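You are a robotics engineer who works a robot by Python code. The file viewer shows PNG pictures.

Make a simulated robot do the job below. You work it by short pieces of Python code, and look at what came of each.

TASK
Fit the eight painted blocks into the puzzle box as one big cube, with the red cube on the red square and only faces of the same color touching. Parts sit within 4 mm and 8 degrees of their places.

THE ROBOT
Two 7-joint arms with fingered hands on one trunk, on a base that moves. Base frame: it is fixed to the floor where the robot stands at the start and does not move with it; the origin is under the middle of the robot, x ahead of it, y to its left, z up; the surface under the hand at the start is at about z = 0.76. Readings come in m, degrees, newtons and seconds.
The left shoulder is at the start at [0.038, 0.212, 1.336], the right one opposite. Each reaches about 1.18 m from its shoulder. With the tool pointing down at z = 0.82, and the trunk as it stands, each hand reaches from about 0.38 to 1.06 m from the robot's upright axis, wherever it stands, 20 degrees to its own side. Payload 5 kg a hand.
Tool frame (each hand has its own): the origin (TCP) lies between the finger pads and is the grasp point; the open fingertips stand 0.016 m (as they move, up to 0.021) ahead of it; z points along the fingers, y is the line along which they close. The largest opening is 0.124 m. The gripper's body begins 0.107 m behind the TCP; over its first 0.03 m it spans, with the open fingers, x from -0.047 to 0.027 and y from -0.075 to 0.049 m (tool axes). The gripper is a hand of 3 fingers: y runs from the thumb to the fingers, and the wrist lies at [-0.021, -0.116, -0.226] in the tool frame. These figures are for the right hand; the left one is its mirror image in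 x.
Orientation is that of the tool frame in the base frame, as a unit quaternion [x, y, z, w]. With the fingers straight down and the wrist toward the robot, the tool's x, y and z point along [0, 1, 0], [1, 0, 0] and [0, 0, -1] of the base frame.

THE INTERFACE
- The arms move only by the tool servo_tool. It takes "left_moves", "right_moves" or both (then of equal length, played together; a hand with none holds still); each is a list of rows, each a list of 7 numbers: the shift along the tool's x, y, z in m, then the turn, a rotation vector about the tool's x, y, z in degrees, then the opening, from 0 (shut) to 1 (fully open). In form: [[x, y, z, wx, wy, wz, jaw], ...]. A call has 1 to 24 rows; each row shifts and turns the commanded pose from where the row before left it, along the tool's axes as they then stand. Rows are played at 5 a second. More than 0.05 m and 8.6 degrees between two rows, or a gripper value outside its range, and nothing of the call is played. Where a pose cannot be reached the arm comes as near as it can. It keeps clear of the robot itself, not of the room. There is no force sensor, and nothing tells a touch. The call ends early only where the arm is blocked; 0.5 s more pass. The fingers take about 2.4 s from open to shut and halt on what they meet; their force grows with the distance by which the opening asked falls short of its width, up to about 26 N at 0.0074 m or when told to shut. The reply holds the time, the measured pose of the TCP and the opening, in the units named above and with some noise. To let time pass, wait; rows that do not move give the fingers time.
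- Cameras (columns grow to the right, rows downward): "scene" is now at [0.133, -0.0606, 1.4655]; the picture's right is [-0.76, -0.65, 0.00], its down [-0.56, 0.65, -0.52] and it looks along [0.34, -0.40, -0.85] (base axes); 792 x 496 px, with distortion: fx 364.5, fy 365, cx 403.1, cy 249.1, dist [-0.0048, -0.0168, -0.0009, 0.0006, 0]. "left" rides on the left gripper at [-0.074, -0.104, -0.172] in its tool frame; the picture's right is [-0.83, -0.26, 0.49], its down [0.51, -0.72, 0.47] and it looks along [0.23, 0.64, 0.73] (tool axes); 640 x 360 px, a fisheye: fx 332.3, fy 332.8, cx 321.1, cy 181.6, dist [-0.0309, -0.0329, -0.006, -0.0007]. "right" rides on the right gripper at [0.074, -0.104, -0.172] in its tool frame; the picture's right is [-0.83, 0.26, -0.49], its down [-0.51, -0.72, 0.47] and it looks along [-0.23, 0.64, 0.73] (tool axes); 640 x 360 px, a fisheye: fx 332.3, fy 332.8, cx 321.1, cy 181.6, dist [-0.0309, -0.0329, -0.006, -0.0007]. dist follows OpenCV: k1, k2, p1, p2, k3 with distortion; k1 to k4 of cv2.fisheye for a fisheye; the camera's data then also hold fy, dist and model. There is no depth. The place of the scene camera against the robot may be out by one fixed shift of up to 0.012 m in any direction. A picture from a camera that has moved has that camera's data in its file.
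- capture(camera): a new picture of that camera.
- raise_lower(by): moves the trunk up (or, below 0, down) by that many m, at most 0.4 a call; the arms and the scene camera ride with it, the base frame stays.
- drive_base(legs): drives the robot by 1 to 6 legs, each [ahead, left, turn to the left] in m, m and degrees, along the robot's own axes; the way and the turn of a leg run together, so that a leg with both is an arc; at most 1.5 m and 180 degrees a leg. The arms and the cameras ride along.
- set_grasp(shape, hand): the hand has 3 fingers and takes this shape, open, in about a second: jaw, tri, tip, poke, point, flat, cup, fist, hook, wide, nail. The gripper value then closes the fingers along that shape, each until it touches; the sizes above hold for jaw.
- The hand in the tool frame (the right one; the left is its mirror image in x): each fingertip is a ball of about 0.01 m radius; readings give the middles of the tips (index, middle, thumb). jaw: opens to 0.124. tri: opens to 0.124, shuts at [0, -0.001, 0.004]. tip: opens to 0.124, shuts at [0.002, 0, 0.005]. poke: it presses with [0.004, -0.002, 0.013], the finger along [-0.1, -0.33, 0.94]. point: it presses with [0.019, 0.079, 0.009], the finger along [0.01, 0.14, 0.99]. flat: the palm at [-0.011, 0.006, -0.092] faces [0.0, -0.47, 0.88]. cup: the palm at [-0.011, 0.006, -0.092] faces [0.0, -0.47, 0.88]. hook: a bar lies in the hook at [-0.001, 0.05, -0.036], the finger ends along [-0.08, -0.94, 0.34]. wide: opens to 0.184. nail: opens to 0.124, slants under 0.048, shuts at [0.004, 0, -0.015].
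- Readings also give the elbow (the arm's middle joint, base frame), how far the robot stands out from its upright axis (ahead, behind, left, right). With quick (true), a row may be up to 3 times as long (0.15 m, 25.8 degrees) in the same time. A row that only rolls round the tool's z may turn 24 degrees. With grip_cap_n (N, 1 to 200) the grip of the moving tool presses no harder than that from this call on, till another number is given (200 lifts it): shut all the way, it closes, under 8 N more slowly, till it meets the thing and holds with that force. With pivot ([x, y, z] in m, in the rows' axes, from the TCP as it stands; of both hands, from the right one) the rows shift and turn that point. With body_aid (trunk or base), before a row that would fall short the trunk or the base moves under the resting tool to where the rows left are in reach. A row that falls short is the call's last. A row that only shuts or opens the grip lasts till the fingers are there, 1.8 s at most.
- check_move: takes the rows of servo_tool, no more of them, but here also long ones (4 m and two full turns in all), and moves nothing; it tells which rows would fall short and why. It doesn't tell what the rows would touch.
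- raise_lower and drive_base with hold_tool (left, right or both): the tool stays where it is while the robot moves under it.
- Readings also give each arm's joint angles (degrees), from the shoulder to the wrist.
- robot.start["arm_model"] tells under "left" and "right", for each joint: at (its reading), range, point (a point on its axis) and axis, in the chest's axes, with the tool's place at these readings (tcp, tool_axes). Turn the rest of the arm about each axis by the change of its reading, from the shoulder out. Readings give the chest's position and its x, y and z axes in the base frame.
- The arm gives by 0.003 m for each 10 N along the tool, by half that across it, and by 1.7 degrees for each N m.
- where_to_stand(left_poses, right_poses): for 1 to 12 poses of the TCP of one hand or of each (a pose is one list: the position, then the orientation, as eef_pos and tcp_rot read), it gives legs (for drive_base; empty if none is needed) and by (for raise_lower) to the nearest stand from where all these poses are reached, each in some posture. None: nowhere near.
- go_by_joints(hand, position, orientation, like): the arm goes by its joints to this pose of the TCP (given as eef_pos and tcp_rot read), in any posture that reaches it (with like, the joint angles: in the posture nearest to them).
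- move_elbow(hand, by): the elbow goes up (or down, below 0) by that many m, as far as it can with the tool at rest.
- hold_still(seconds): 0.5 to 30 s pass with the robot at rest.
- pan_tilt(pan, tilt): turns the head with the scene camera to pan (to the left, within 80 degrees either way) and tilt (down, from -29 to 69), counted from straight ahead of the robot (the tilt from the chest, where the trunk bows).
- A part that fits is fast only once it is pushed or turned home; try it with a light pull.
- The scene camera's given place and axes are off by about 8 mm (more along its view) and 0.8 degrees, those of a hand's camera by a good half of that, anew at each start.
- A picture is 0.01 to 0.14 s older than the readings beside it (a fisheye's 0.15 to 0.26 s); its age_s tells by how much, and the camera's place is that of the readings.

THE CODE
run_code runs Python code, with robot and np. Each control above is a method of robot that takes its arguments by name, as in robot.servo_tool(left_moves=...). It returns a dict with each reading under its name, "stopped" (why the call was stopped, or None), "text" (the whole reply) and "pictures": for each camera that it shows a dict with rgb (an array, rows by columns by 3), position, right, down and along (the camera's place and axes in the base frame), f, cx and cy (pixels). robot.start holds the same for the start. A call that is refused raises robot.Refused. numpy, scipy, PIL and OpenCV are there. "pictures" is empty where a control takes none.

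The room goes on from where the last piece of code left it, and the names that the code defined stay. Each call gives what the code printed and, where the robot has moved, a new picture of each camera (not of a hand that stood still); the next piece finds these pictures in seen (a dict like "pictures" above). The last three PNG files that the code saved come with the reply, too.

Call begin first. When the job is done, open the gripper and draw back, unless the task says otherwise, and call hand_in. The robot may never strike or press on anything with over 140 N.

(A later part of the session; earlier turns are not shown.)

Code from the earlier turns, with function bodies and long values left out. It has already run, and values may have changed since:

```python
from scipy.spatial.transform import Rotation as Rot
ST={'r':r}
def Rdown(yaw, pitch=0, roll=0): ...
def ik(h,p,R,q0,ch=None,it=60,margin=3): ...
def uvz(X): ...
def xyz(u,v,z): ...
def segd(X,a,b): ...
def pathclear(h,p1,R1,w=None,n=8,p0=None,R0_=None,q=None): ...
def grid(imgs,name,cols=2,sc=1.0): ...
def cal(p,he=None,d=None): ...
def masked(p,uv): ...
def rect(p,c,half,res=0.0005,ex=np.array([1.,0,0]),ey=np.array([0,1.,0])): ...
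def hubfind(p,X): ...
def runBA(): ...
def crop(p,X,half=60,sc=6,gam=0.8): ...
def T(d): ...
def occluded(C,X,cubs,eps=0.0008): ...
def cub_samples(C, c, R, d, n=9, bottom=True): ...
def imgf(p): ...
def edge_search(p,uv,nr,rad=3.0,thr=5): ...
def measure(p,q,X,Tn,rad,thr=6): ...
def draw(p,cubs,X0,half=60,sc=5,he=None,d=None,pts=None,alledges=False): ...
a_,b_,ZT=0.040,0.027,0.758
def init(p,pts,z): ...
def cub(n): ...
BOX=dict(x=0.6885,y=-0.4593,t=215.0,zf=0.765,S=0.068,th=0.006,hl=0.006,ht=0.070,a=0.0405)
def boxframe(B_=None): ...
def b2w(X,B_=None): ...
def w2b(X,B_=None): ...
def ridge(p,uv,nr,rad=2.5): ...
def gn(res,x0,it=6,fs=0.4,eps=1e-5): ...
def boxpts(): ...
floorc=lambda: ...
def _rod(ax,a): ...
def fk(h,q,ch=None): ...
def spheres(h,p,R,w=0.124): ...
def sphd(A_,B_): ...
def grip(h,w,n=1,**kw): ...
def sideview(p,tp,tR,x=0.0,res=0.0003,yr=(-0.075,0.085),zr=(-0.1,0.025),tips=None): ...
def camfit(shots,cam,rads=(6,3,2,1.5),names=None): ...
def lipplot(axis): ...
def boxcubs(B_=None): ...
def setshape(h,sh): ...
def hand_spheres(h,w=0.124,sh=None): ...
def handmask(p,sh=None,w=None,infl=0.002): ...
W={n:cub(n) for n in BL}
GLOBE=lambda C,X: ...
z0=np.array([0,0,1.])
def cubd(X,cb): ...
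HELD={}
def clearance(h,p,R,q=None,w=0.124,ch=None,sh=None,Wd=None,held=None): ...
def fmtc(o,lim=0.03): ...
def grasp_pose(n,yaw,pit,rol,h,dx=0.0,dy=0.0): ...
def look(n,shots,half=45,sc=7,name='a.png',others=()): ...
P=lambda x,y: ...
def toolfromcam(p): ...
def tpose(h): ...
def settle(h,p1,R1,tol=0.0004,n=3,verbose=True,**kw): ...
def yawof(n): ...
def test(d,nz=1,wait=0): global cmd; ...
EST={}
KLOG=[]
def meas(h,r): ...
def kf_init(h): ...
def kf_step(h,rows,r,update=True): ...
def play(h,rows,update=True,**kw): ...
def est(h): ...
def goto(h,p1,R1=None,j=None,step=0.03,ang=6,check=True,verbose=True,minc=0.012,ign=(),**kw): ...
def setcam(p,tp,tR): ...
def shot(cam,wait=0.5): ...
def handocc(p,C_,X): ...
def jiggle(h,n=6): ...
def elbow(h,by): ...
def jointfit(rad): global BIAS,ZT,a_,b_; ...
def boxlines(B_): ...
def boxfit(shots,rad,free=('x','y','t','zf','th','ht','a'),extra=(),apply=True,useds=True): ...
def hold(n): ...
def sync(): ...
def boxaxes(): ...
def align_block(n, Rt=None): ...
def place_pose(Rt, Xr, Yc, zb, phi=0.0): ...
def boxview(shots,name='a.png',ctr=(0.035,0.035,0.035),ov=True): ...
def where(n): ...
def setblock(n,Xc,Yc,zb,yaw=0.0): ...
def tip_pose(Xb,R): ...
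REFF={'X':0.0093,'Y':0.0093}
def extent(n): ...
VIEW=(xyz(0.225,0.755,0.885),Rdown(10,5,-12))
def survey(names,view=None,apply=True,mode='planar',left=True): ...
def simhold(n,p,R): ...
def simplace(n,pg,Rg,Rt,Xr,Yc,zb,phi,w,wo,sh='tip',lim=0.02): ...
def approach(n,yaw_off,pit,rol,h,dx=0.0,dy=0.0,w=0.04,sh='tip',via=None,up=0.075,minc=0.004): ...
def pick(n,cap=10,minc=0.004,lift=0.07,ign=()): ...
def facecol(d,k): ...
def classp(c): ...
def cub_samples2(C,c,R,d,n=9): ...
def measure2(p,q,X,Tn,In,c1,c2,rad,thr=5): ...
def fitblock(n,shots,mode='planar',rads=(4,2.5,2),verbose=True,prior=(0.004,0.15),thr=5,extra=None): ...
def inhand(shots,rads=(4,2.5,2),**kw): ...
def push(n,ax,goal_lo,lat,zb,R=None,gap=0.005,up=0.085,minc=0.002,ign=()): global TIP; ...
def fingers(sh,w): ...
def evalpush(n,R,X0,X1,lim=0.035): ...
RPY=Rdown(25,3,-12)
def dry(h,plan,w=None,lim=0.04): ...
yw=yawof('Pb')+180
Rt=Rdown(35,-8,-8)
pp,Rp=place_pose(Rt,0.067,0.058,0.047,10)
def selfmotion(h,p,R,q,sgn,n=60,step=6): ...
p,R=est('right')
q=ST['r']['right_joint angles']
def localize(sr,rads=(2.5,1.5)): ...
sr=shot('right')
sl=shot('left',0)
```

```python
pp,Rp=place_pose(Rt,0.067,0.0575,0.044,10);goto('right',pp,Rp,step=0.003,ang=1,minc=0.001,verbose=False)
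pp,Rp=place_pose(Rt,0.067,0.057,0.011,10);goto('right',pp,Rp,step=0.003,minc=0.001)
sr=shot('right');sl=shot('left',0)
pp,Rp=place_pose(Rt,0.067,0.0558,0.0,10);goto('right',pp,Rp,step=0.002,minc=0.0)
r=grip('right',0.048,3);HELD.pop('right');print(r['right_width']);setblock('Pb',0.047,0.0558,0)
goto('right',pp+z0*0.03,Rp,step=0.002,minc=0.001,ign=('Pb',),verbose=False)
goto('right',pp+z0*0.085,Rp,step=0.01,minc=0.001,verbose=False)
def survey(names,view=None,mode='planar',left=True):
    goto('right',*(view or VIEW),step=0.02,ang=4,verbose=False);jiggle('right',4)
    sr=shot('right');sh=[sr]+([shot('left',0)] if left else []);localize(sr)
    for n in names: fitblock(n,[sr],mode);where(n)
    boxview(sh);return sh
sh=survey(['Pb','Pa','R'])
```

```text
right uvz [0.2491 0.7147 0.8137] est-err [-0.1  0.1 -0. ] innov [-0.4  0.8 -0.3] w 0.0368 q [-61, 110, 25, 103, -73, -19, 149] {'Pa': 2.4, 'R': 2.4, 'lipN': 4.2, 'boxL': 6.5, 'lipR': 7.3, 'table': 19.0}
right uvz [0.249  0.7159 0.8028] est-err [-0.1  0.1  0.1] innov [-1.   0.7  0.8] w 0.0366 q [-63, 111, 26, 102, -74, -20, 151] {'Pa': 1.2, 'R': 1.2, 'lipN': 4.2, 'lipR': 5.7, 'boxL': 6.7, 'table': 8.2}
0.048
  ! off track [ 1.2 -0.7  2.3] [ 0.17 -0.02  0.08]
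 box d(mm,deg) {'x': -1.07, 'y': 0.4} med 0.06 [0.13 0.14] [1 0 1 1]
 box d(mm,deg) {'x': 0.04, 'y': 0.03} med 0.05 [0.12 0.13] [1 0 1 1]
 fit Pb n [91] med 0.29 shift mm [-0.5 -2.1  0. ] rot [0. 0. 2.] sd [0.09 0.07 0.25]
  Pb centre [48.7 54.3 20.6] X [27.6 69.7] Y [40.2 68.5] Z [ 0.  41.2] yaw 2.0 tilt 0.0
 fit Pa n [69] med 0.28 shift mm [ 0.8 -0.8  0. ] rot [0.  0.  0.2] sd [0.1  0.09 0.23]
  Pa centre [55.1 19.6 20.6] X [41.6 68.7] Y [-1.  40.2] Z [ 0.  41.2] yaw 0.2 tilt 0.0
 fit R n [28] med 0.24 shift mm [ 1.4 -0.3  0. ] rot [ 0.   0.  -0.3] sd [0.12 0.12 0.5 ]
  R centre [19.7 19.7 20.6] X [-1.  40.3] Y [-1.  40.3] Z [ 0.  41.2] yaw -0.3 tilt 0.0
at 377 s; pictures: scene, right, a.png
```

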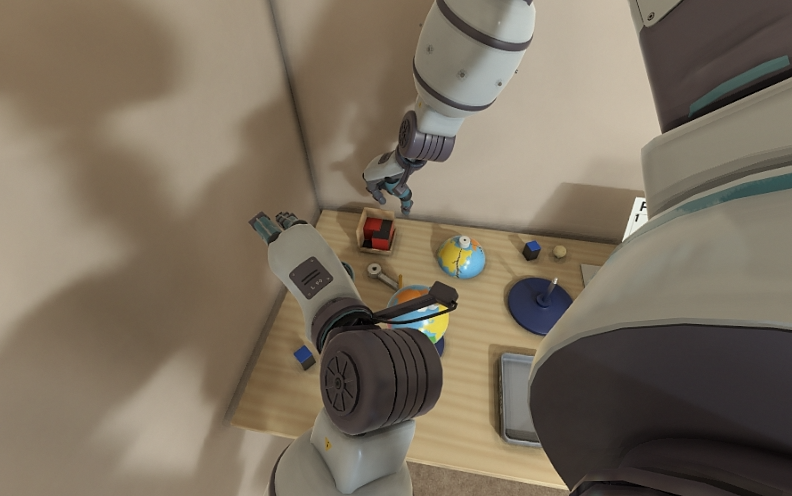

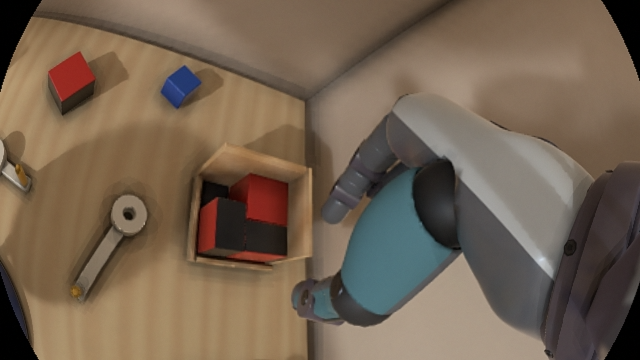

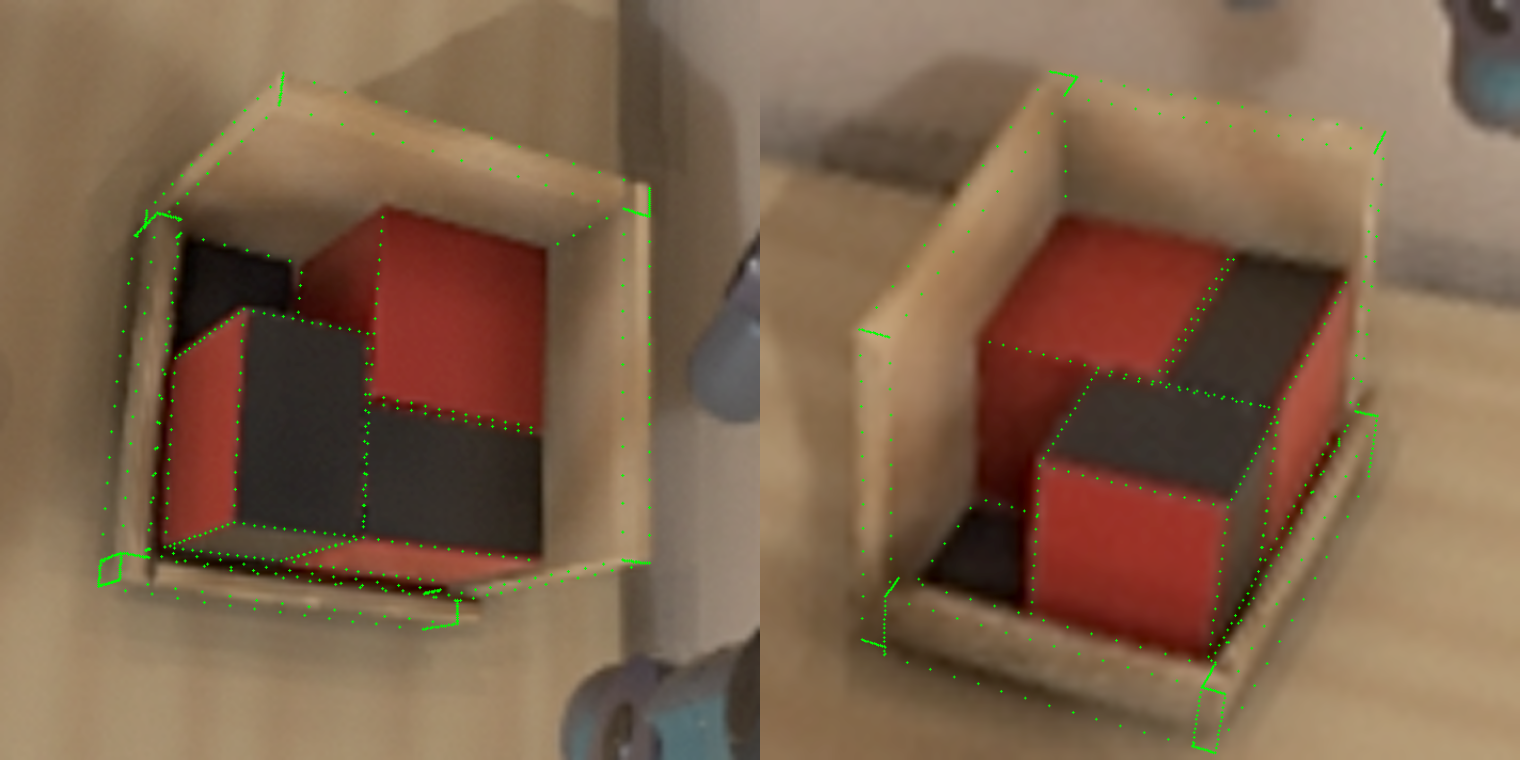

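```python
setblock('R',0.0207,0.0207,0);setblock('Pa',0.0553,0.0207,0)
r=setshape('right','point');r=play('right',[[0,0,0,0,0,0,1.0]]*10);print(r['right_fingertips'][0]);qr=r['right_joint angles']
print(evalpush('Pb',RPY,[0.087,0.055,0.021],[0.054,0.055,0.021]))
REFF['X']=0.0125
s1_=push('Pb','X',0.001,0.0552,0.021,R=RPY)
sh=survey(['Pb','Pa','R'])
```

```text
[0.0191, 0.0771, 0.0008]
([-46.0, 124.0, 1.0, 109.0, -24.0, -20.0, 119.0], np.float64(0.0), [{'lipR': 5.8, 'Pa': 13.6, 'lipN': 16.9}, {'Pa': 4.5, 'R': 9.5, 'lipN': 13.2, 'lipR': 14.0}], 'lead Y', array([8.1, 6.9, 5.1]), 'X', array([7.2, 5.2, 1.3]))
  ! off track [-1.4 -1.5 -1.7] [-0.21  0.01  0.03]
right uvz [0.1665 0.7219 0.7974] est-err [-0.  0.  0.] innov [-1.4 -1.5 -1.7] w 0.1192 q [-45, 122, 2, 109, -19, -19, 111] {'Pb': -21.4, 'Pa': 4.9, 'R': 9.9, 'lipN': 13.7, 'lipR': 14.8}
  tip [0.0191 0.0771 0.0008] [0.0191 0.0771 0.0008] [0.0191, 0.0771, 0.0008]
 box d(mm,deg) {'x': 0.36, 'y': -0.31} med 0.10 [0.14 0.14] [0 0 1 1 0 1]
 box d(mm,deg) {'x': 0.03, 'y': 0.01} med 0.08 [0.14 0.14] [0 0 1 1 0 1]
 fit Pb n [80] med 0.22 shift mm [-3.2 -1.2  0. ] rot [ 0.   0.  -3.2] sd [0.09 0.06 0.23]
  Pb centre [24.9 55.2 20.6] X [ 4.  45.8] Y [41.3 69.1] Z [ 0.  41.2] yaw -1.2 tilt 0.0
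 fit Pa n [80] med 0.17 shift mm [ 0.3 -0.5  0. ] rot [0. 0. 0.] sd [0.08 0.07 0.21]
  Pa centre [55.4 20.1 20.6] X [41.9 68.8] Y [-0.5 40.7] Z [ 0.  41.2] yaw 0.0 tilt 0.0
 fit R n [37] med 0.25 shift mm [1.1 0.1 0. ] rot [ 0.   0.  -0.4] sd [0.11 0.1  0.42]
  R centre [19.7 20.2 20.6] X [-1.  40.4] Y [-0.6 40.9] Z [ 0.  41.2] yaw -0.4 tilt 0.0
at 398 s; pictures: scene, right, a.png
```

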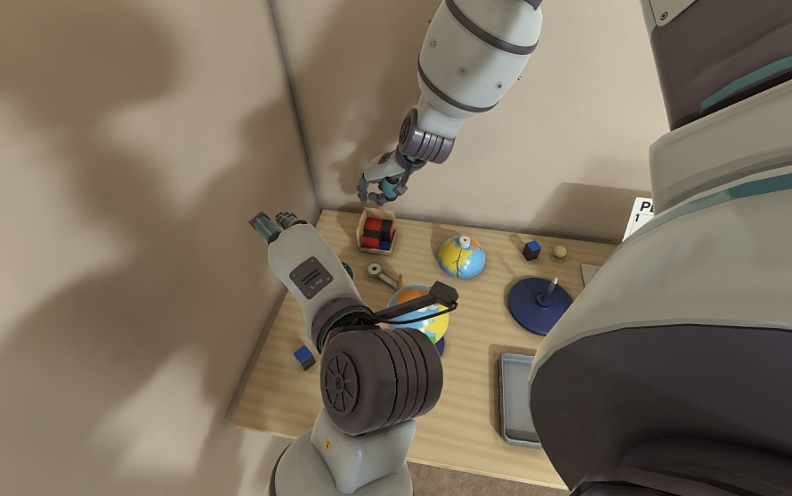

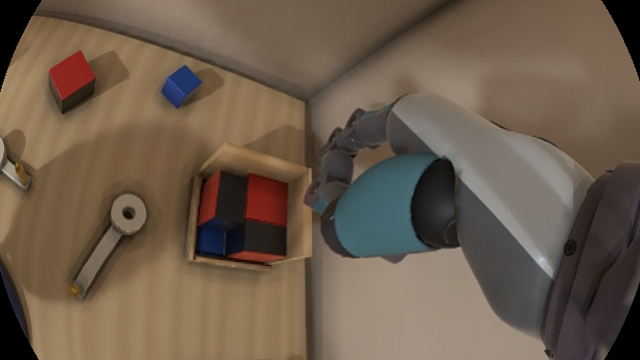

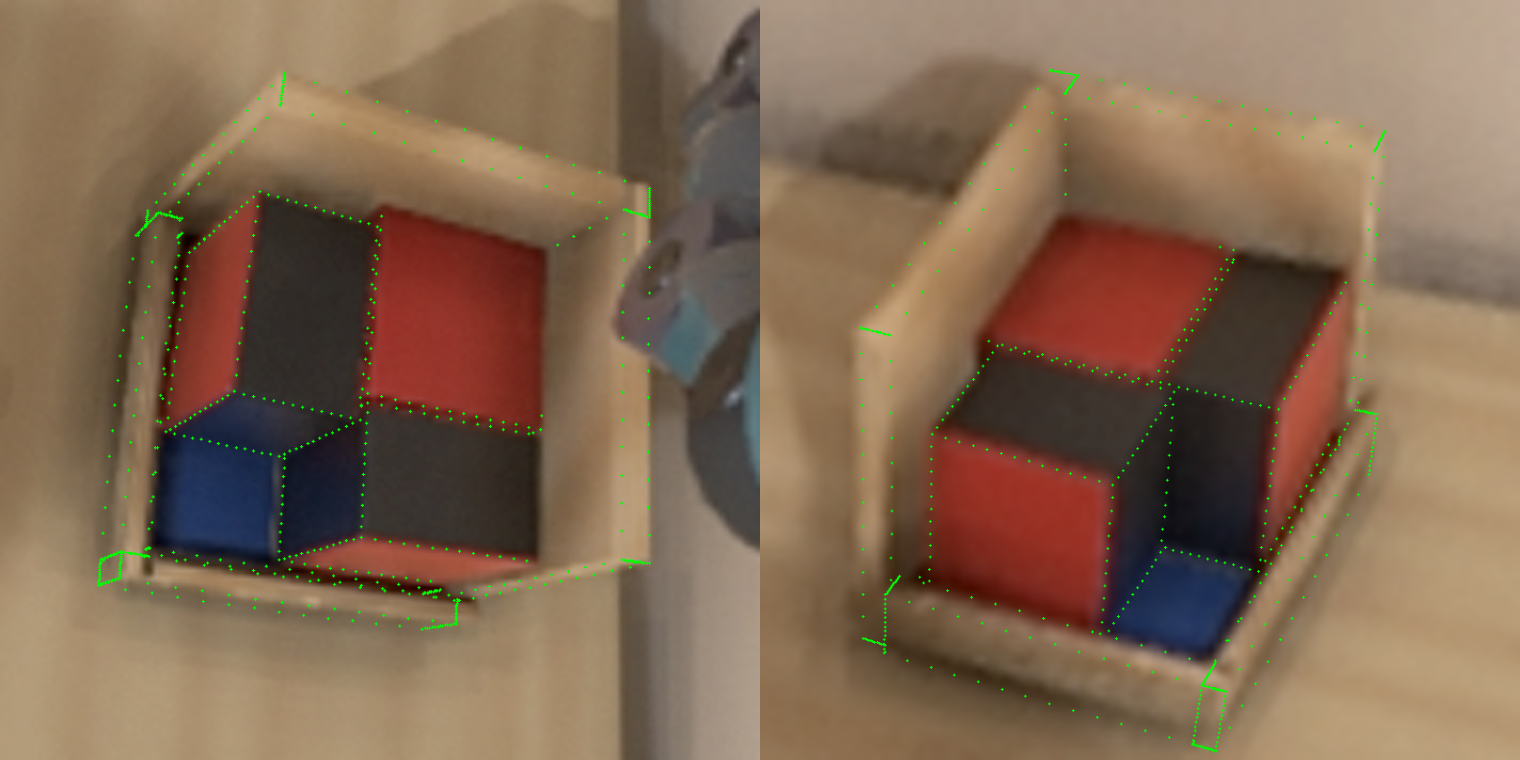

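```python
setblock('R',0.0207,0.0207,0);setblock('Pa',0.0553,0.0207,0)
REFF['X']=0.0095
s1_=push('Pb','X',-0.0003,0.0552,0.021,R=RPY,gap=0.006)
sh=survey(['Pb','Pa','R'])
print([ (np.round(k[1]*1e3,1).tolist()) for k in KLOG[-14:]])
```

```text
right uvz [0.171  0.7225 0.7975] est-err [ 0.1 -0.   0.1] innov [ 0.9 -0.3  0.6] w 0.1192 q [-46, 121, 4, 109, -16, -19, 108] {'Pb': -5.0, 'Pa': 4.8, 'R': 7.1, 'lipN': 13.9, 'lipR': 18.5}
  tip [0.0191 0.0771 0.0008] [0.0191 0.0771 0.0008] [0.0191, 0.0771, 0.0008]
 box d(mm,deg) {'x': 1.37, 'y': 0.47} med 0.13 [0.14 0.15] [0 0 1 1 0 1]
 box d(mm,deg) {'x': 0.04, 'y': 0.05} med 0.12 [0.14 0.15] [0 0 1 1 0 1]
 fit Pb n [68] med 0.21 shift mm [0.9 0.1 0. ] rot [0.  0.  0.8] sd [0.11 0.07 0.26]
  Pb centre [19.5 54.8 20.6] X [-1.2 40.2] Y [41.1 68.4] Z [ 0.  41.2] yaw -0.5 tilt 0.0
 fit Pa n [91] med 0.21 shift mm [-0.  -0.5  0. ] rot [ 0.   0.  -0.1] sd [0.08 0.07 0.21]
  Pa centre [55.6 20.3 20.6] X [42.1 69.1] Y [-0.3 40.9] Z [ 0.  41.2] yaw -0.1 tilt 0.0
 fit R n [51] med 0.23 shift mm [1.1 0.1 0. ] rot [ 0.   0.  -1.5] sd [0.1  0.1  0.25]
  R centre [19.8 20.2 20.6] X [-1.3 40.9] Y [-0.9 41.3] Z [ 0.  41.2] yaw -1.5 tilt 0.0
[[-0.5, -0.1, 1.0], [0.6, -0.7, 0.2], [-0.9, -0.0, -0.1], [-0.4, 0.6, 1.3], [-0.5, 0.4, 0.1], [-0.3, 0.5, 0.9], [0.9, -0.3, 0.6], [0.2, 1.0, -0.8], [-1.3, 0.0, 1.5], [1.7, 1.0, -0.6], [0.1, -0.6, 0.4], [-0.5, 0.4, -1.0], [-0.4, 0.2, -1.6], [-0.3, 0.3, -0.4]]
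at 412 s; pictures: scene, a.png
```

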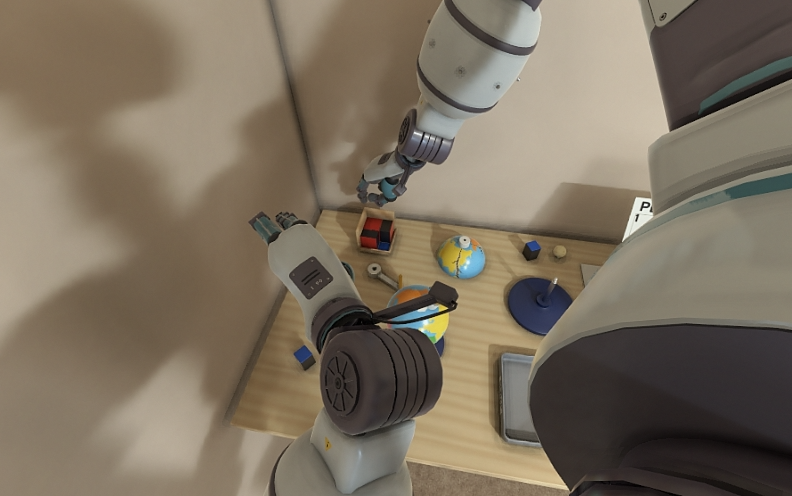

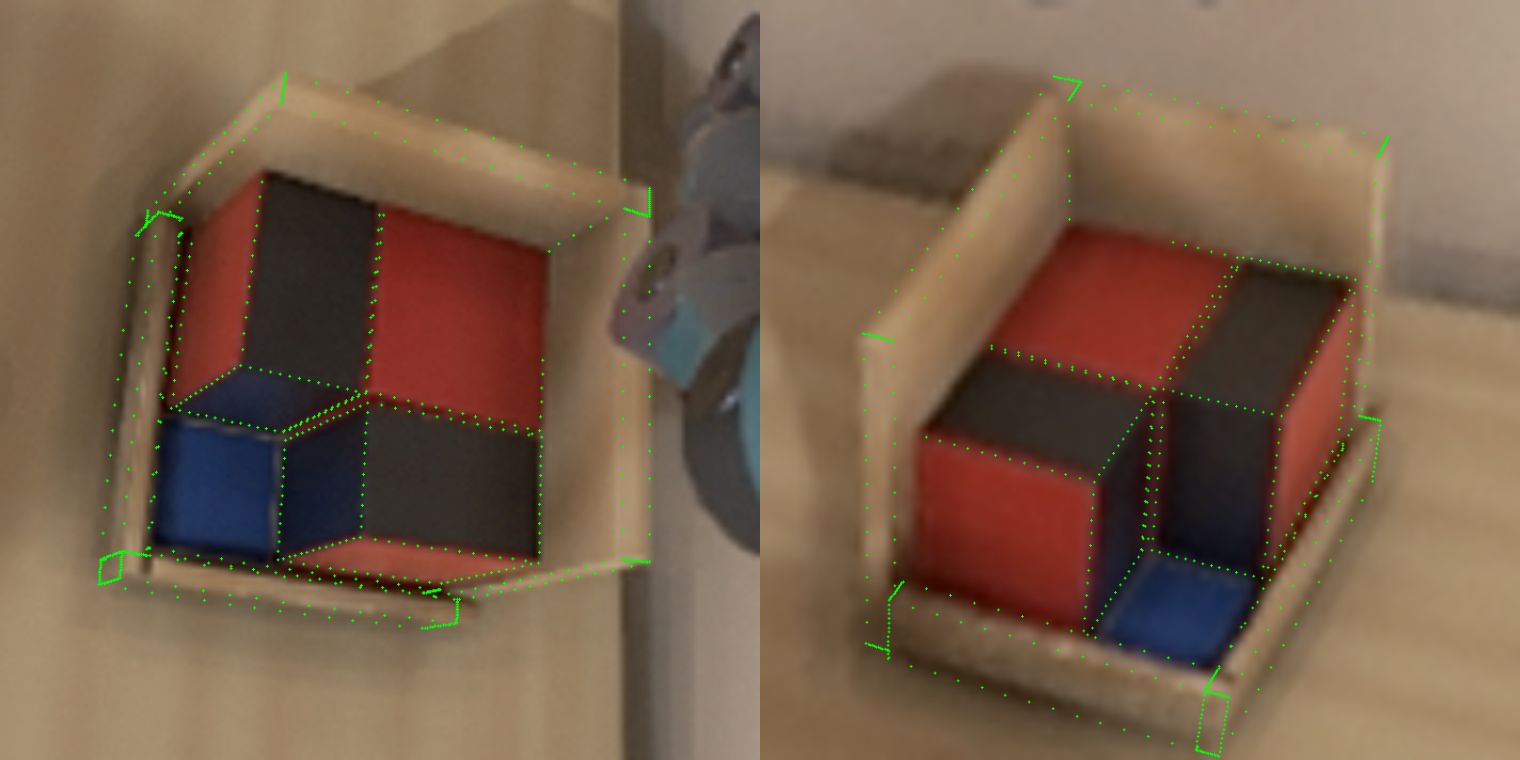

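```python
setblock('R',0.0202,0.0205,0);setblock('Pa',0.0553,0.0205,0);setblock('Pb',0.020,0.055,0)
qr=ST['r']['right_joint angles'];print(yawof('Q2'))
for off in(90,0):
  for pit,rol in((0,0),(0,-10),(0,-18),(0,-25),(0,-32),(0,15)):
    p,R=grasp_pose('Q2',yawof('Q2')+off,pit,rol,ZT+0.038)
    o,q,e=pathclear('right',p+z0*0.1,R,n=10,w=0.04);q,e=ik('right',p,R,q);print(off,pit,rol,np.round(q),round(e,4),fmtc(clearance('right',p,R,q,0.04,sh='tip'),0.05),np.round(uvz(fk('right',q)[2][3]),2))
```

```text
-115.3524583161783
90 0 0 [ 22. 106. -71. 112. -21. -24. 138.] 0.0002 {'poster': -13.3, 'Q2': 6.5, 'wallB': 26.2, 'table': 28.2, 'tanball': 48.3} [-0.36  0.58  1.43]
90 0 -10 [  0. 108. -53. 115. -11. -36. 128.] 0.0 {'Q2': 6.5, 'poster': 25.7, 'table': 28.0, 'wallB': 35.1, 'tanball': 48.4} [-0.31  0.6   1.44]
90 0 -18 [-14. 110. -40. 117.  -4. -45. 123.] 0.0 {'Q2': 6.5, 'table': 27.9, 'wallB': 38.2, 'tanball': 48.5} [-0.28  0.62  1.44]
90 0 -25 [-25. 112. -31. 118.   1. -53. 121.] 0.0 {'Q2': 6.5, 'table': 27.8, 'wallB': 40.9, 'tanball': 48.6} [-0.24  0.64  1.44]
90 0 -32 [-37. 117. -23. 119.   5. -60. 120.] 0.0 {'Q2': 6.5, 'table': 27.7, 'wallB': 43.6, 'tanball': 48.7} [-0.19  0.65  1.43]
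90 0 15 [  83.  108. -120.  105.  -30.   -4.  141.] 0.0 {'poster': -73.0, 'Q2': 6.5, 'wallB': 12.8, 'table': 28.5, 'tanball': 48.0} [-0.45  0.51  1.36]
0 0 0 [-30. 110. -14. 111.  59. -62. 164.] 0.0 {'Q2': 6.5, 'tanball': 27.4, 'table': 28.2, 'wallB': 43.1} [-0.24  0.64  1.42]
0 0 -10 [-41. 127. -15. 106.  80. -49. 155.] 0.0 {'Q2': 6.5, 'wallB': 19.5, 'tanball': 27.2, 'table': 28.0} [-0.11  0.66  1.46]
0 0 -18 [-46. 133. -16. 101.  97. -46. 141.] 0.0 {'wallB': 0.2, 'Q2': 6.5, 'tanball': 27.1, 'table': 27.9} [-0.05  0.66  1.45]
0 0 -25 [-49. 133. -13.  97. 104. -51. 130.] 0.0 {'wallB': -14.9, 'Q2': 6.5, 'tanball': 27.0, 'table': 27.8} [-0.05  0.66  1.44]
0 0 -32 [-52. 133. -10.  92. 110. -57. 120.] 0.0 {'wallB': -28.0, 'Q2': 6.5, 'tanball': 26.9, 'table': 27.7} [-0.04  0.66  1.42]
0 0 15 [ 62.  94. -95. 117.  35. -75. 169.] 0.0001 {'Q2': 6.5, 'tanball': 27.1, 'table': 28.5} [-0.37  0.59  1.33]
at 412 s; pictures: none, as the robot has not moved
```

```python
goto('right',xyz(0.14,0.70,0.92),Rdown(10,0,-14),verbose=False)
approach('Q2',90,-4,-17,ZT+a_-0.0045,0,0,0.040,via=[(xyz(-0.03,0.71,0.92),Rdown(-15,-4,-17))],up=0.09);
```

```text
! off track [-2.5  0.4 -0.1] [-0.11  0.18 -0.2 ]
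  ! off track [-2.4  0.8 -0.8] [ 0.35 -0.07  0.18]
right uvz [-0.1255  0.7569  0.89  ] est-err [-0. -0. -0.] innov [-2.4  0.8 -0.8] w 0.0413 q [-3, 120, -52, 125, -10, -45, 134] {}
right uvz [-0.126   0.7564  0.835 ] est-err [-0.7  0.1  0. ] innov [-1.8  0.3  0.1] w 0.0413 q [-7, 112, -48, 121, -10, -47, 129] {}
 fit Q2 n [90] med 0.21 shift mm [-0.2 -0.5  0. ] rot [0.  0.  0.6] sd [0.06 0.09 0.3 ]
at 423 s; pictures: scene, right, a.png
```

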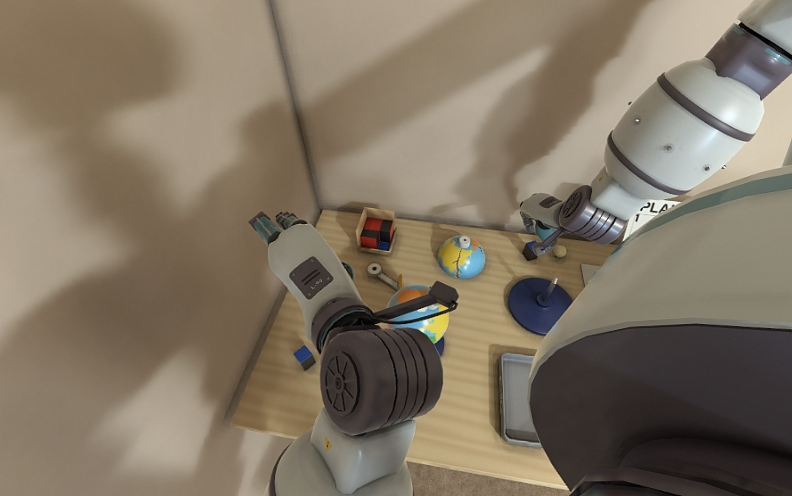

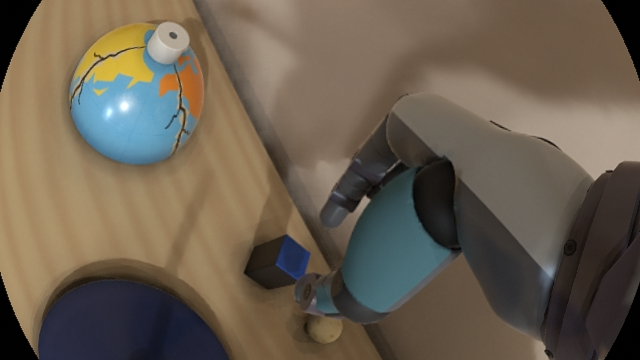

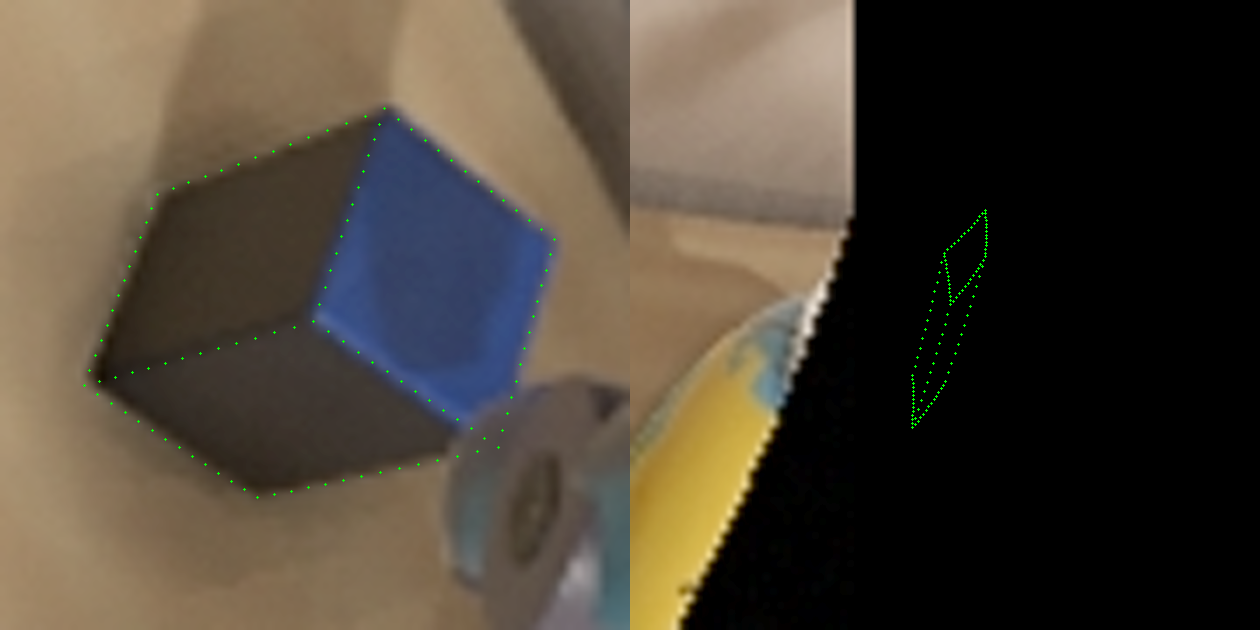

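```python
def kf_step(h,rows,r,update=True):
    E=EST[h];p,R=E['p'].copy(),E['R'].copy();L=0;A_=0
    for w in rows:
        p=p+R@np.array(w[:3]);R=R@Rot.from_rotvec(w[3:6],degrees=True).as_matrix();L+=np.linalg.norm(w[:3]);A_+=np.linalg.norm(w[3:6])
    E.update(p=p,R=R)
    if L+A_==0 or not update: return
    E['vp']+=(0.0003**2)*(L/0.1+A_/30)+0.00004**2;E['vr']+=0.03**2*(L/0.1+A_/30)
    pm,Rm_=meas(h,r);e=pm-p;rv=Rot.from_matrix(Rm_@R.T).as_rotvec(degrees=True);KLOG.append((h,e,rv))
    if np.linalg.norm(e)>0.004 or np.linalg.norm(rv)>1: print('  ! off track',np.round(e*1e3,1),np.round(rv,2));return
    k=E['vp']/(E['vp']+0.00055**2);kr=E['vr']/(E['vr']+0.07**2)
    E['p']=p+k*e;E['vp']*=1-k;E['R']=Rot.from_rotvec(rv*kr,degrees=True).as_matrix()@R;E['vr']*=1-kr
jiggle('right',6);sr=shot('right');fitblock('Q2',[sr])
sr=pick('Q2',cap=8,lift=0.09)
def gripdepth():
    n=HELD['right'][0];p,R=est('right');sync();c,Rb,d=W[n];k=np.abs(Rb[2]).argmax();up=Rb[:,k]*np.sign(Rb[2,k]);ft=np.array(ST['r']['right_fingertips'])@R.T+p
    print('  index, thumb centre under top (mm)',np.round((d[k]/2-(ft[[0,2]]-c)@up)*1e3,1))
gripdepth()
```

```text
fit Q2 n [90] med 0.20 shift mm [-0.2  0.1  0. ] rot [ 0.  0. -0.] sd [0.06 0.09 0.29]
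right uvz [-0.1261  0.757   0.7999] est-err [-0.  -0.  -0.1] innov [-0.1 -0.2 -0.3] w 0.0413 q [-10, 107, -44, 118, -10, -48, 126] {'Q2': 7.2}
width 0.0251 [[0.0022, 0.0212, 0.0045], [-0.0136, -0.0054, -0.0657], [0.0, -0.0229, 0.0023]]
right uvz [-0.1261  0.7572  0.8896] est-err [ 0.1 -0.2 -0.4] innov [ 0.3 -0.6 -1.2] w 0.0251 q [-3, 120, -52, 125, -10, -45, 133] {}
 fit Q2 n [51] med 0.15 shift mm [0.7 0.4 0.3] rot [-0.6  0.2 -0.6] sd [0.2  0.47 0.53 0.25 0.26 0.36]
  in tool [ 5.3 -0.6 18.9] up vec (deg) U,V [ 0.5 -0.4] off pinch middle mm 0.4
  index, thumb centre under top (mm) [4.5 5. ]
at 433 s; pictures: scene, right, a.png
```

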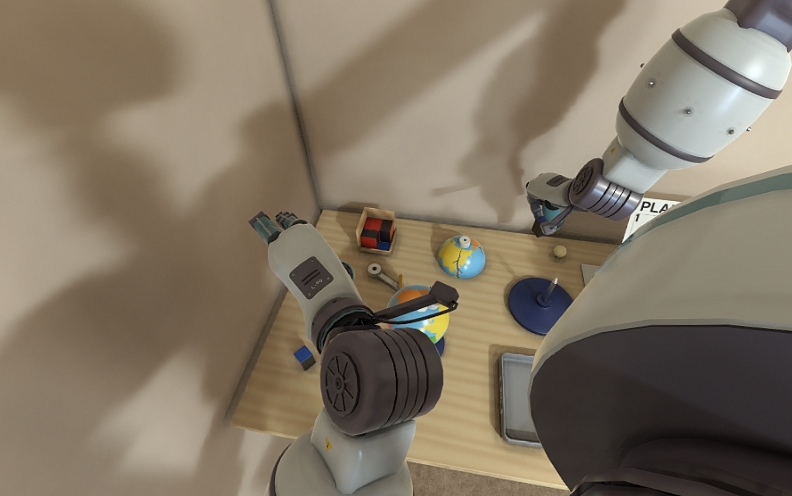

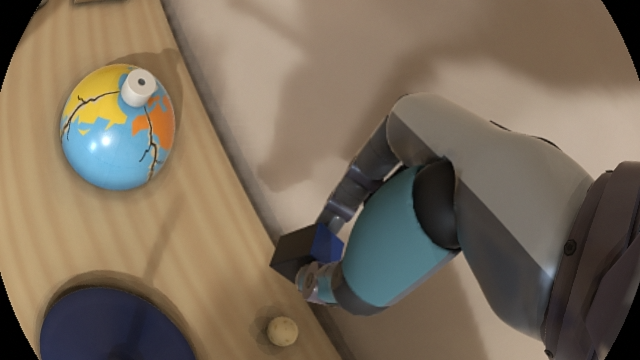

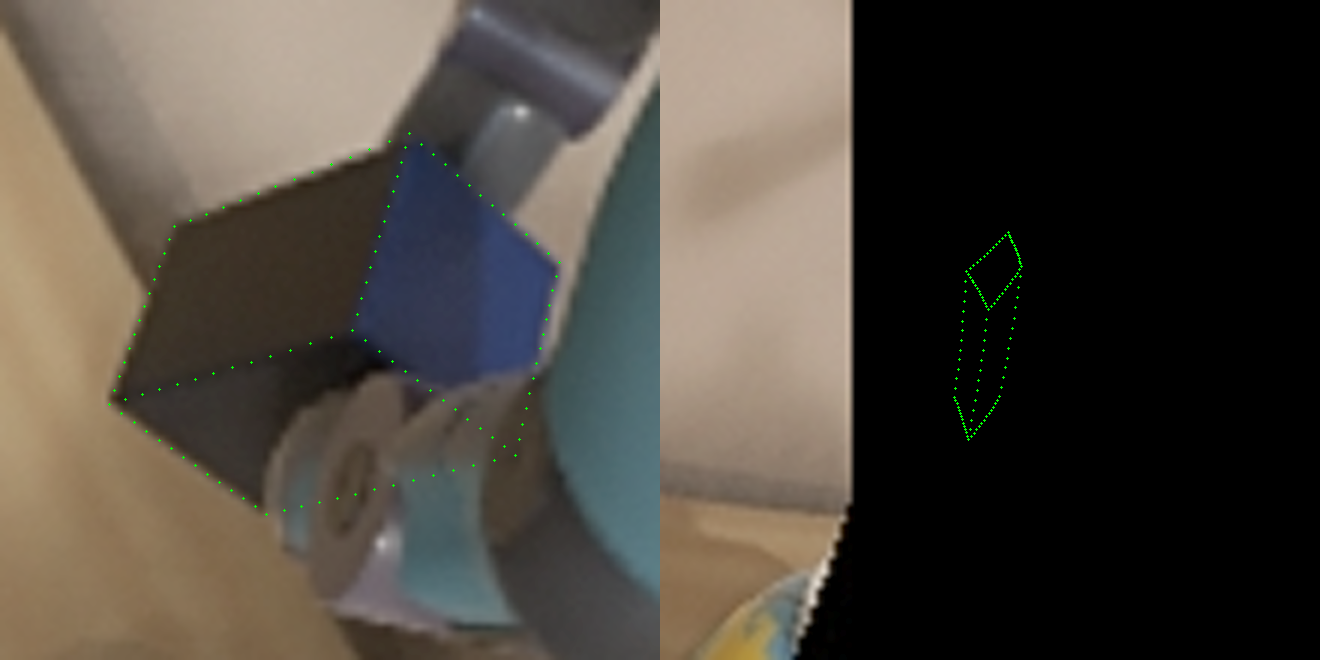

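```python
goto('right',xyz(-0.03,0.71,0.93),Rdown(-15,-4,-17),verbose=False)
goto('right',xyz(0.14,0.71,0.93),Rdown(15,-4,-17),step=0.02,ang=4)
Rt=Rdown(35,-4,-17);pp,Rp=place_pose(Rt,0.0705,0.057,0.047,0)
goto('right',pp+z0*0.035,Rp,step=0.015,ang=3)
goto('right',pp,Rp,step=0.008,minc=0.003);jiggle('right',4)
sr=shot('right');sl=shot('left',0);sync();localize(sr);inhand([sr]);where('Q2');boxview([sr,sl],ctr=(0.045,0.045,0.05))
for zb in(0.016,0.014): p_,R_=place_pose(Rt,0.069,0.0555,zb,0);print(zb,fmtc(clearance('right',p_,R_,None,0.026)),fmtc({k:v for k,v in clearance('right',p_,R_,None,0.036,held=False).items() if k!='Q2'},0.015))
```

```text
right uvz [0.1402 0.7104 0.9304] est-err [ 0.4 -0.2  0.4] innov [ 0.8 -0.4  0.8] w 0.0251 q [-19, 125, -18, 126, -13, -32, 114] {}
right uvz [0.2444 0.7156 0.8898] est-err [0.4 0.4 0. ] innov [0.8 0.8 0. ] w 0.0251 q [-36, 123, 3, 113, -24, -17, 110] {}
right uvz [0.2439 0.7163 0.8547] est-err [ 0.3 -0.4 -0.1] innov [ 0.8 -1.1 -0.2] w 0.0251 q [-42, 122, 7, 110, -27, -18, 111] {'Pa': 6.1, 'Pb': 6.5, 'R': 6.7}
 box d(mm,deg) {'x': -0.96, 'y': -0.12} med 0.05 [0.24 0.24] [0 0 0 0 1 1]
 box d(mm,deg) {'x': -0.03, 'y': 0.03} med 0.01 [0.24 0.23] [0 0 0 0 1 1]
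 fit Q2 n [49] med 0.15 shift mm [-2.3  0.3  2. ] rot [0.2 0.3 1.3] sd [0.49 0.09 0.52 0.23 0.29 0.42]
  in tool [ 6.2 -2.2 16.4] up vec (deg) U,V [0.1 0.4] off pinch middle mm -1.1
  Q2 centre [57.8 57.8 69.3] X [44.  71.6] Y [43.9 71.7] Z [48.6 90. ] yaw 1.3 tilt 0.4
0.016 {'Pb': 0.4, 'Pa': 1.0, 'R': 1.6, 'lipR': 9.2, 'lipN': 9.2, 'boxL': 9.7, 'table': 24.1} {'Pb': 1.0, 'boxL': 4.3, 'R': 7.1, 'Pa': 10.2}
0.014 {'Pb': -1.6, 'Pa': 1.0, 'R': 1.6, 'lipR': 7.6, 'lipN': 7.6, 'boxL': 9.0, 'table': 22.1} {'Pb': -1.0, 'boxL': 4.1, 'R': 6.0, 'Pa': 9.5}
at 442 s; pictures: scene, right, a.png
```

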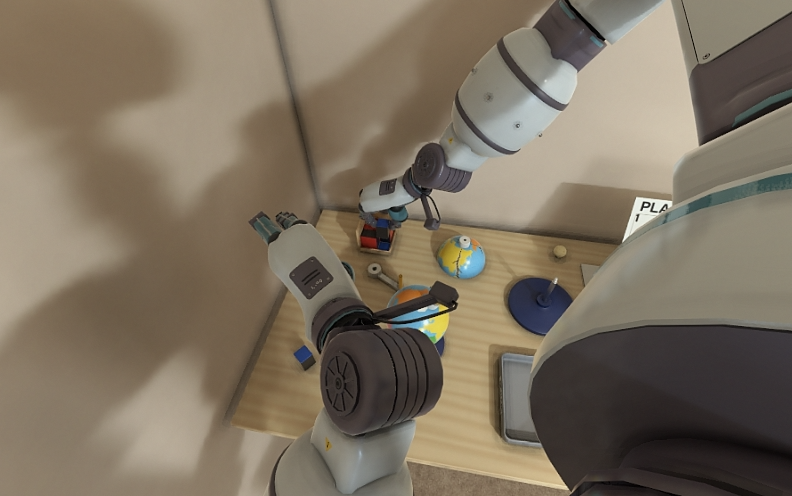

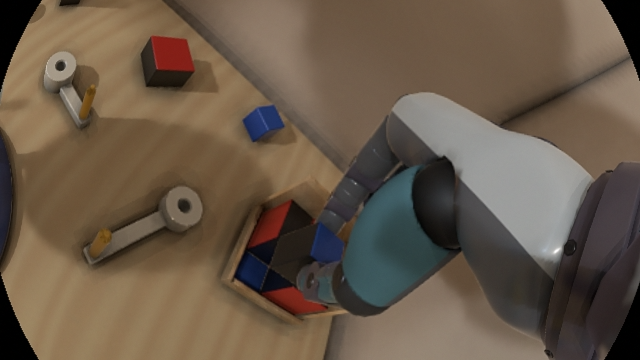

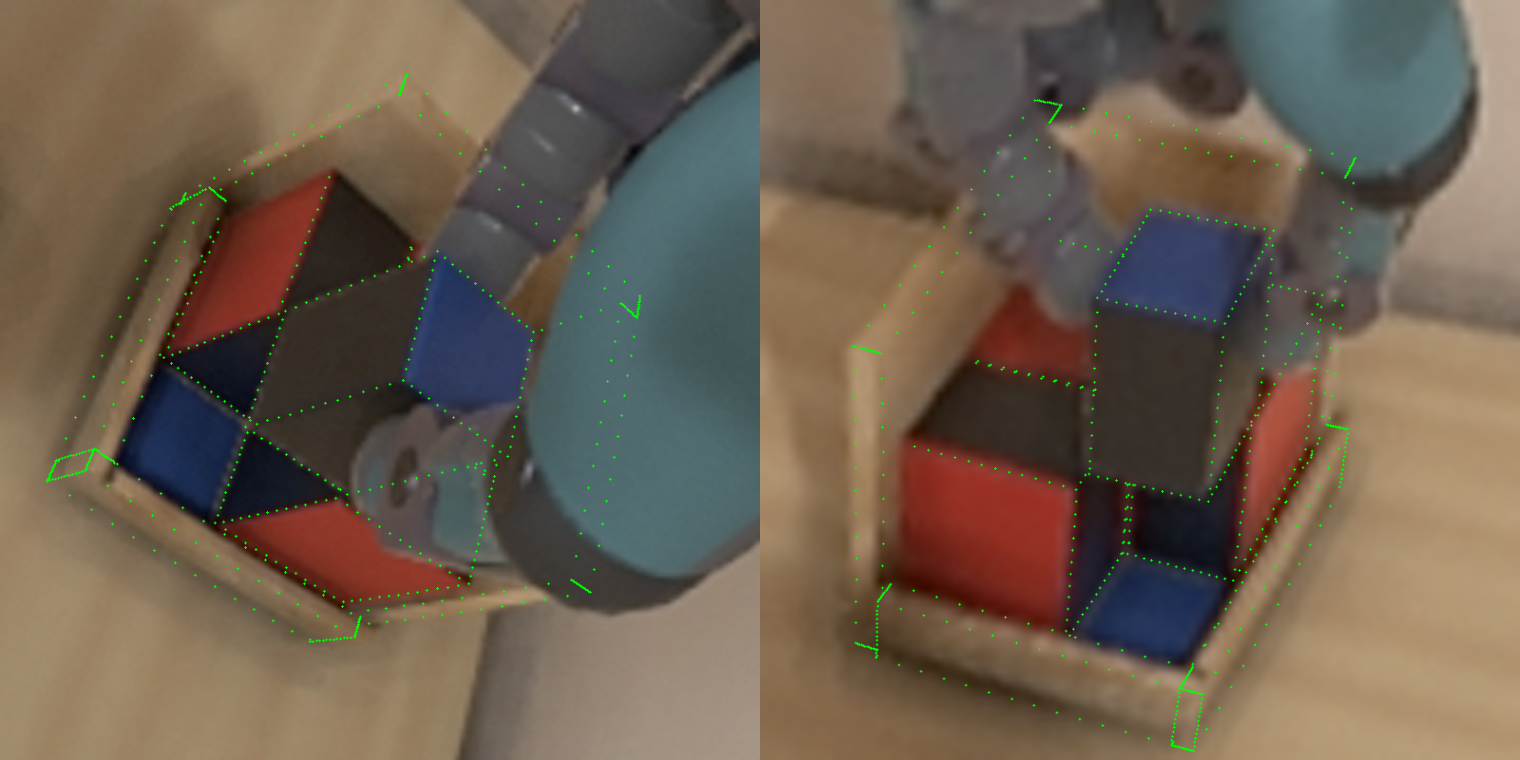

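```python
HELD['right']=('Q2',np.array([0.0053,-0.0009,0.0186]),HELD['right'][2]);sync()
pp,Rp=place_pose(Rt,0.0705,0.057,0.043,0);goto('right',pp,Rp,step=0.003,ang=1,minc=0.001,verbose=False)
pp,Rp=place_pose(Rt,0.0700,0.0565,0.025,0);goto('right',pp,Rp,step=0.003,minc=0.001,verbose=False)
pp,Rp=place_pose(Rt,0.0690,0.0557,0.015,0);ft=np.array(ST['r']['right_fingertips'][0]);zi=w2b(pp+Rp@ft)[2];print('index z',zi);pp=pp+z0*(0.0516-zi)
goto('right',pp,Rp,step=0.002,minc=-0.001);sync();where('Q2')
sr=shot('right');sl=shot('left',0);boxview([sr,sl],ctr=(0.05,0.05,0.035))
```

```text
index z 0.051489731549469564
right uvz [0.2448 0.7165 0.8232] est-err [0.  0.1 0.6] innov [0.1 0.7 3.2] w 0.0254 q [-49, 122, 11, 108, -29, -21, 112] {'Pa': 1.2, 'Pb': 1.4, 'R': 1.7, 'lipN': 8.8, 'lipR': 9.0, 'boxL': 11.7}
  Q2 centre [55.4 55.8 36.3] X [42.  68.9] Y [42.3 69.3] Z [15.7 56.9] yaw 0.0 tilt 0.0
at 447 s; pictures: scene, right, a.png
```

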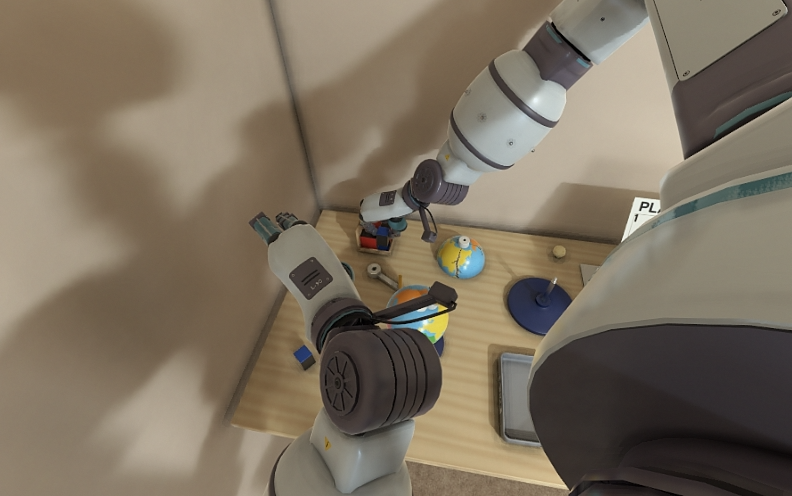

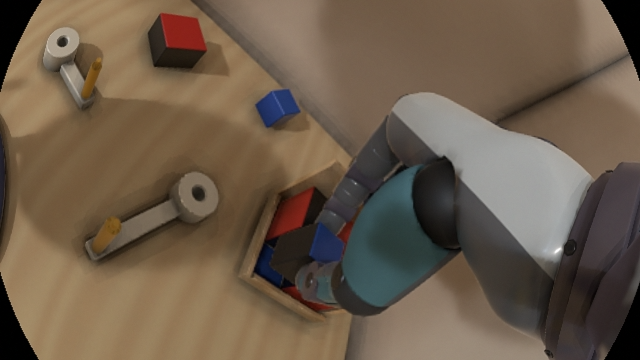

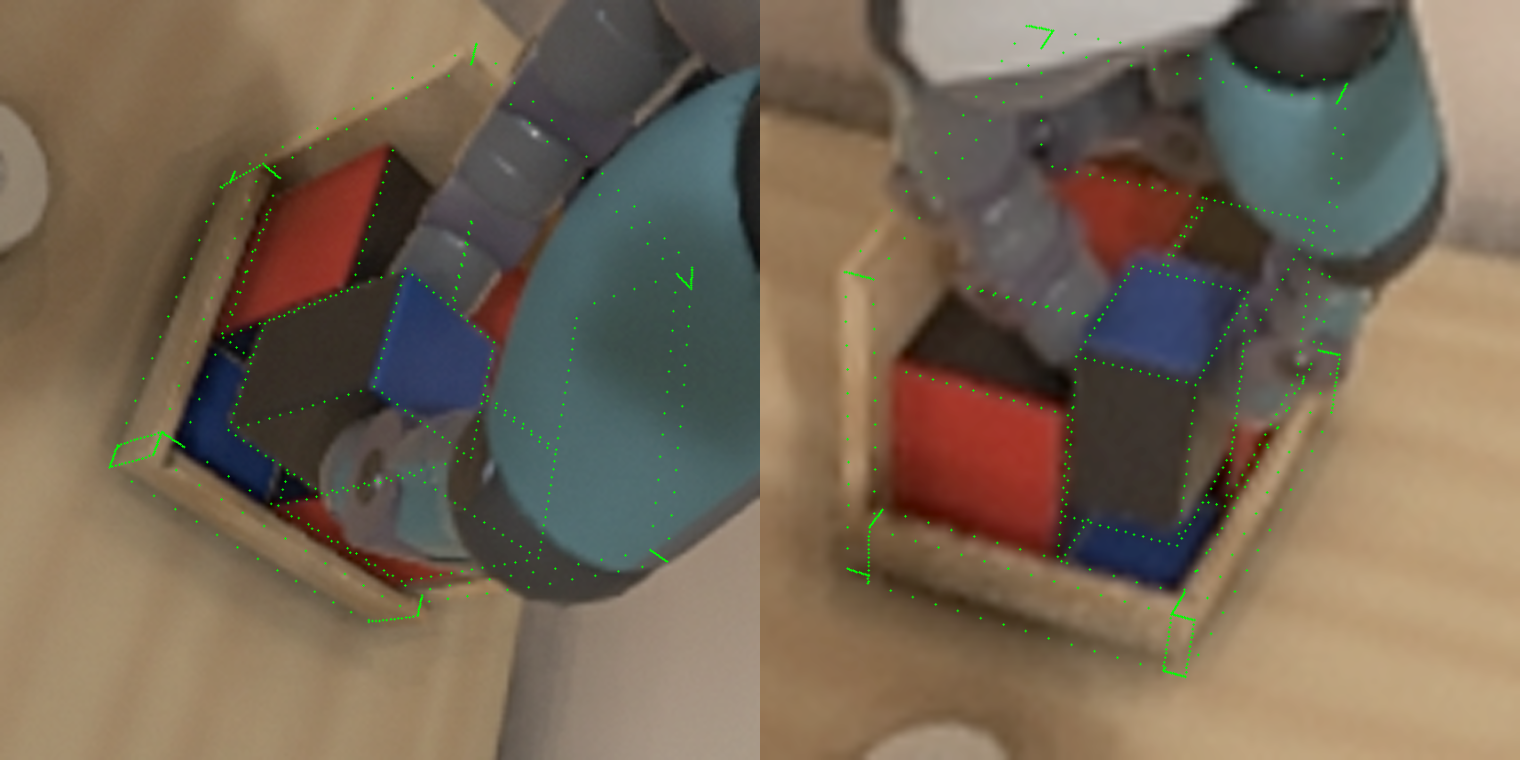

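```python
EST['right']['p']=pp.copy()
goto('right',pp+z0*0.0025,Rp,step=0.002,check=False);jiggle('right',2);print([np.round(k[1]*1e3,1) for k in KLOG[-3:]],ST['r']['right_fingertips'])
sr=shot('right');sync();localize(sr);where('Q2');sl=shot('left',0);boxview([sr,sl],ctr=(0.05,0.05,0.035))
```

```text
right uvz [0.2448 0.7165 0.8253] est-err [0.  0.1 0.1] innov [0.  0.6 0.9] w 0.0253 q [-49, 122, 11, 108, -28, -21, 112] {'Pa': 1.2, 'Pb': 1.4, 'R': 1.7, 'lipN': 10.7, 'lipR': 10.8, 'boxL': 12.3}
[array([0. , 0.6, 0.9]), array([1.2, 0.2, 1.1]), array([0.6, 0.4, 0. ])] [[0.0019, 0.0196, 0.0043], [-0.0129, -0.0035, -0.071], [0.0011, -0.0239, 0.0026]]
 box d(mm,deg) {'x': 0.0, 'y': 0.0} med 0.00 [4. 4.] []
 box d(mm,deg) {'x': 0.0, 'y': 0.0} med 0.00 [4. 4.] []
  Q2 centre [55.2 55.7 38.5] X [41.7 68.7] Y [42.2 69.2] Z [17.9 59.1] yaw 0.1 tilt 0.0
at 449 s; pictures: scene, a.png
```

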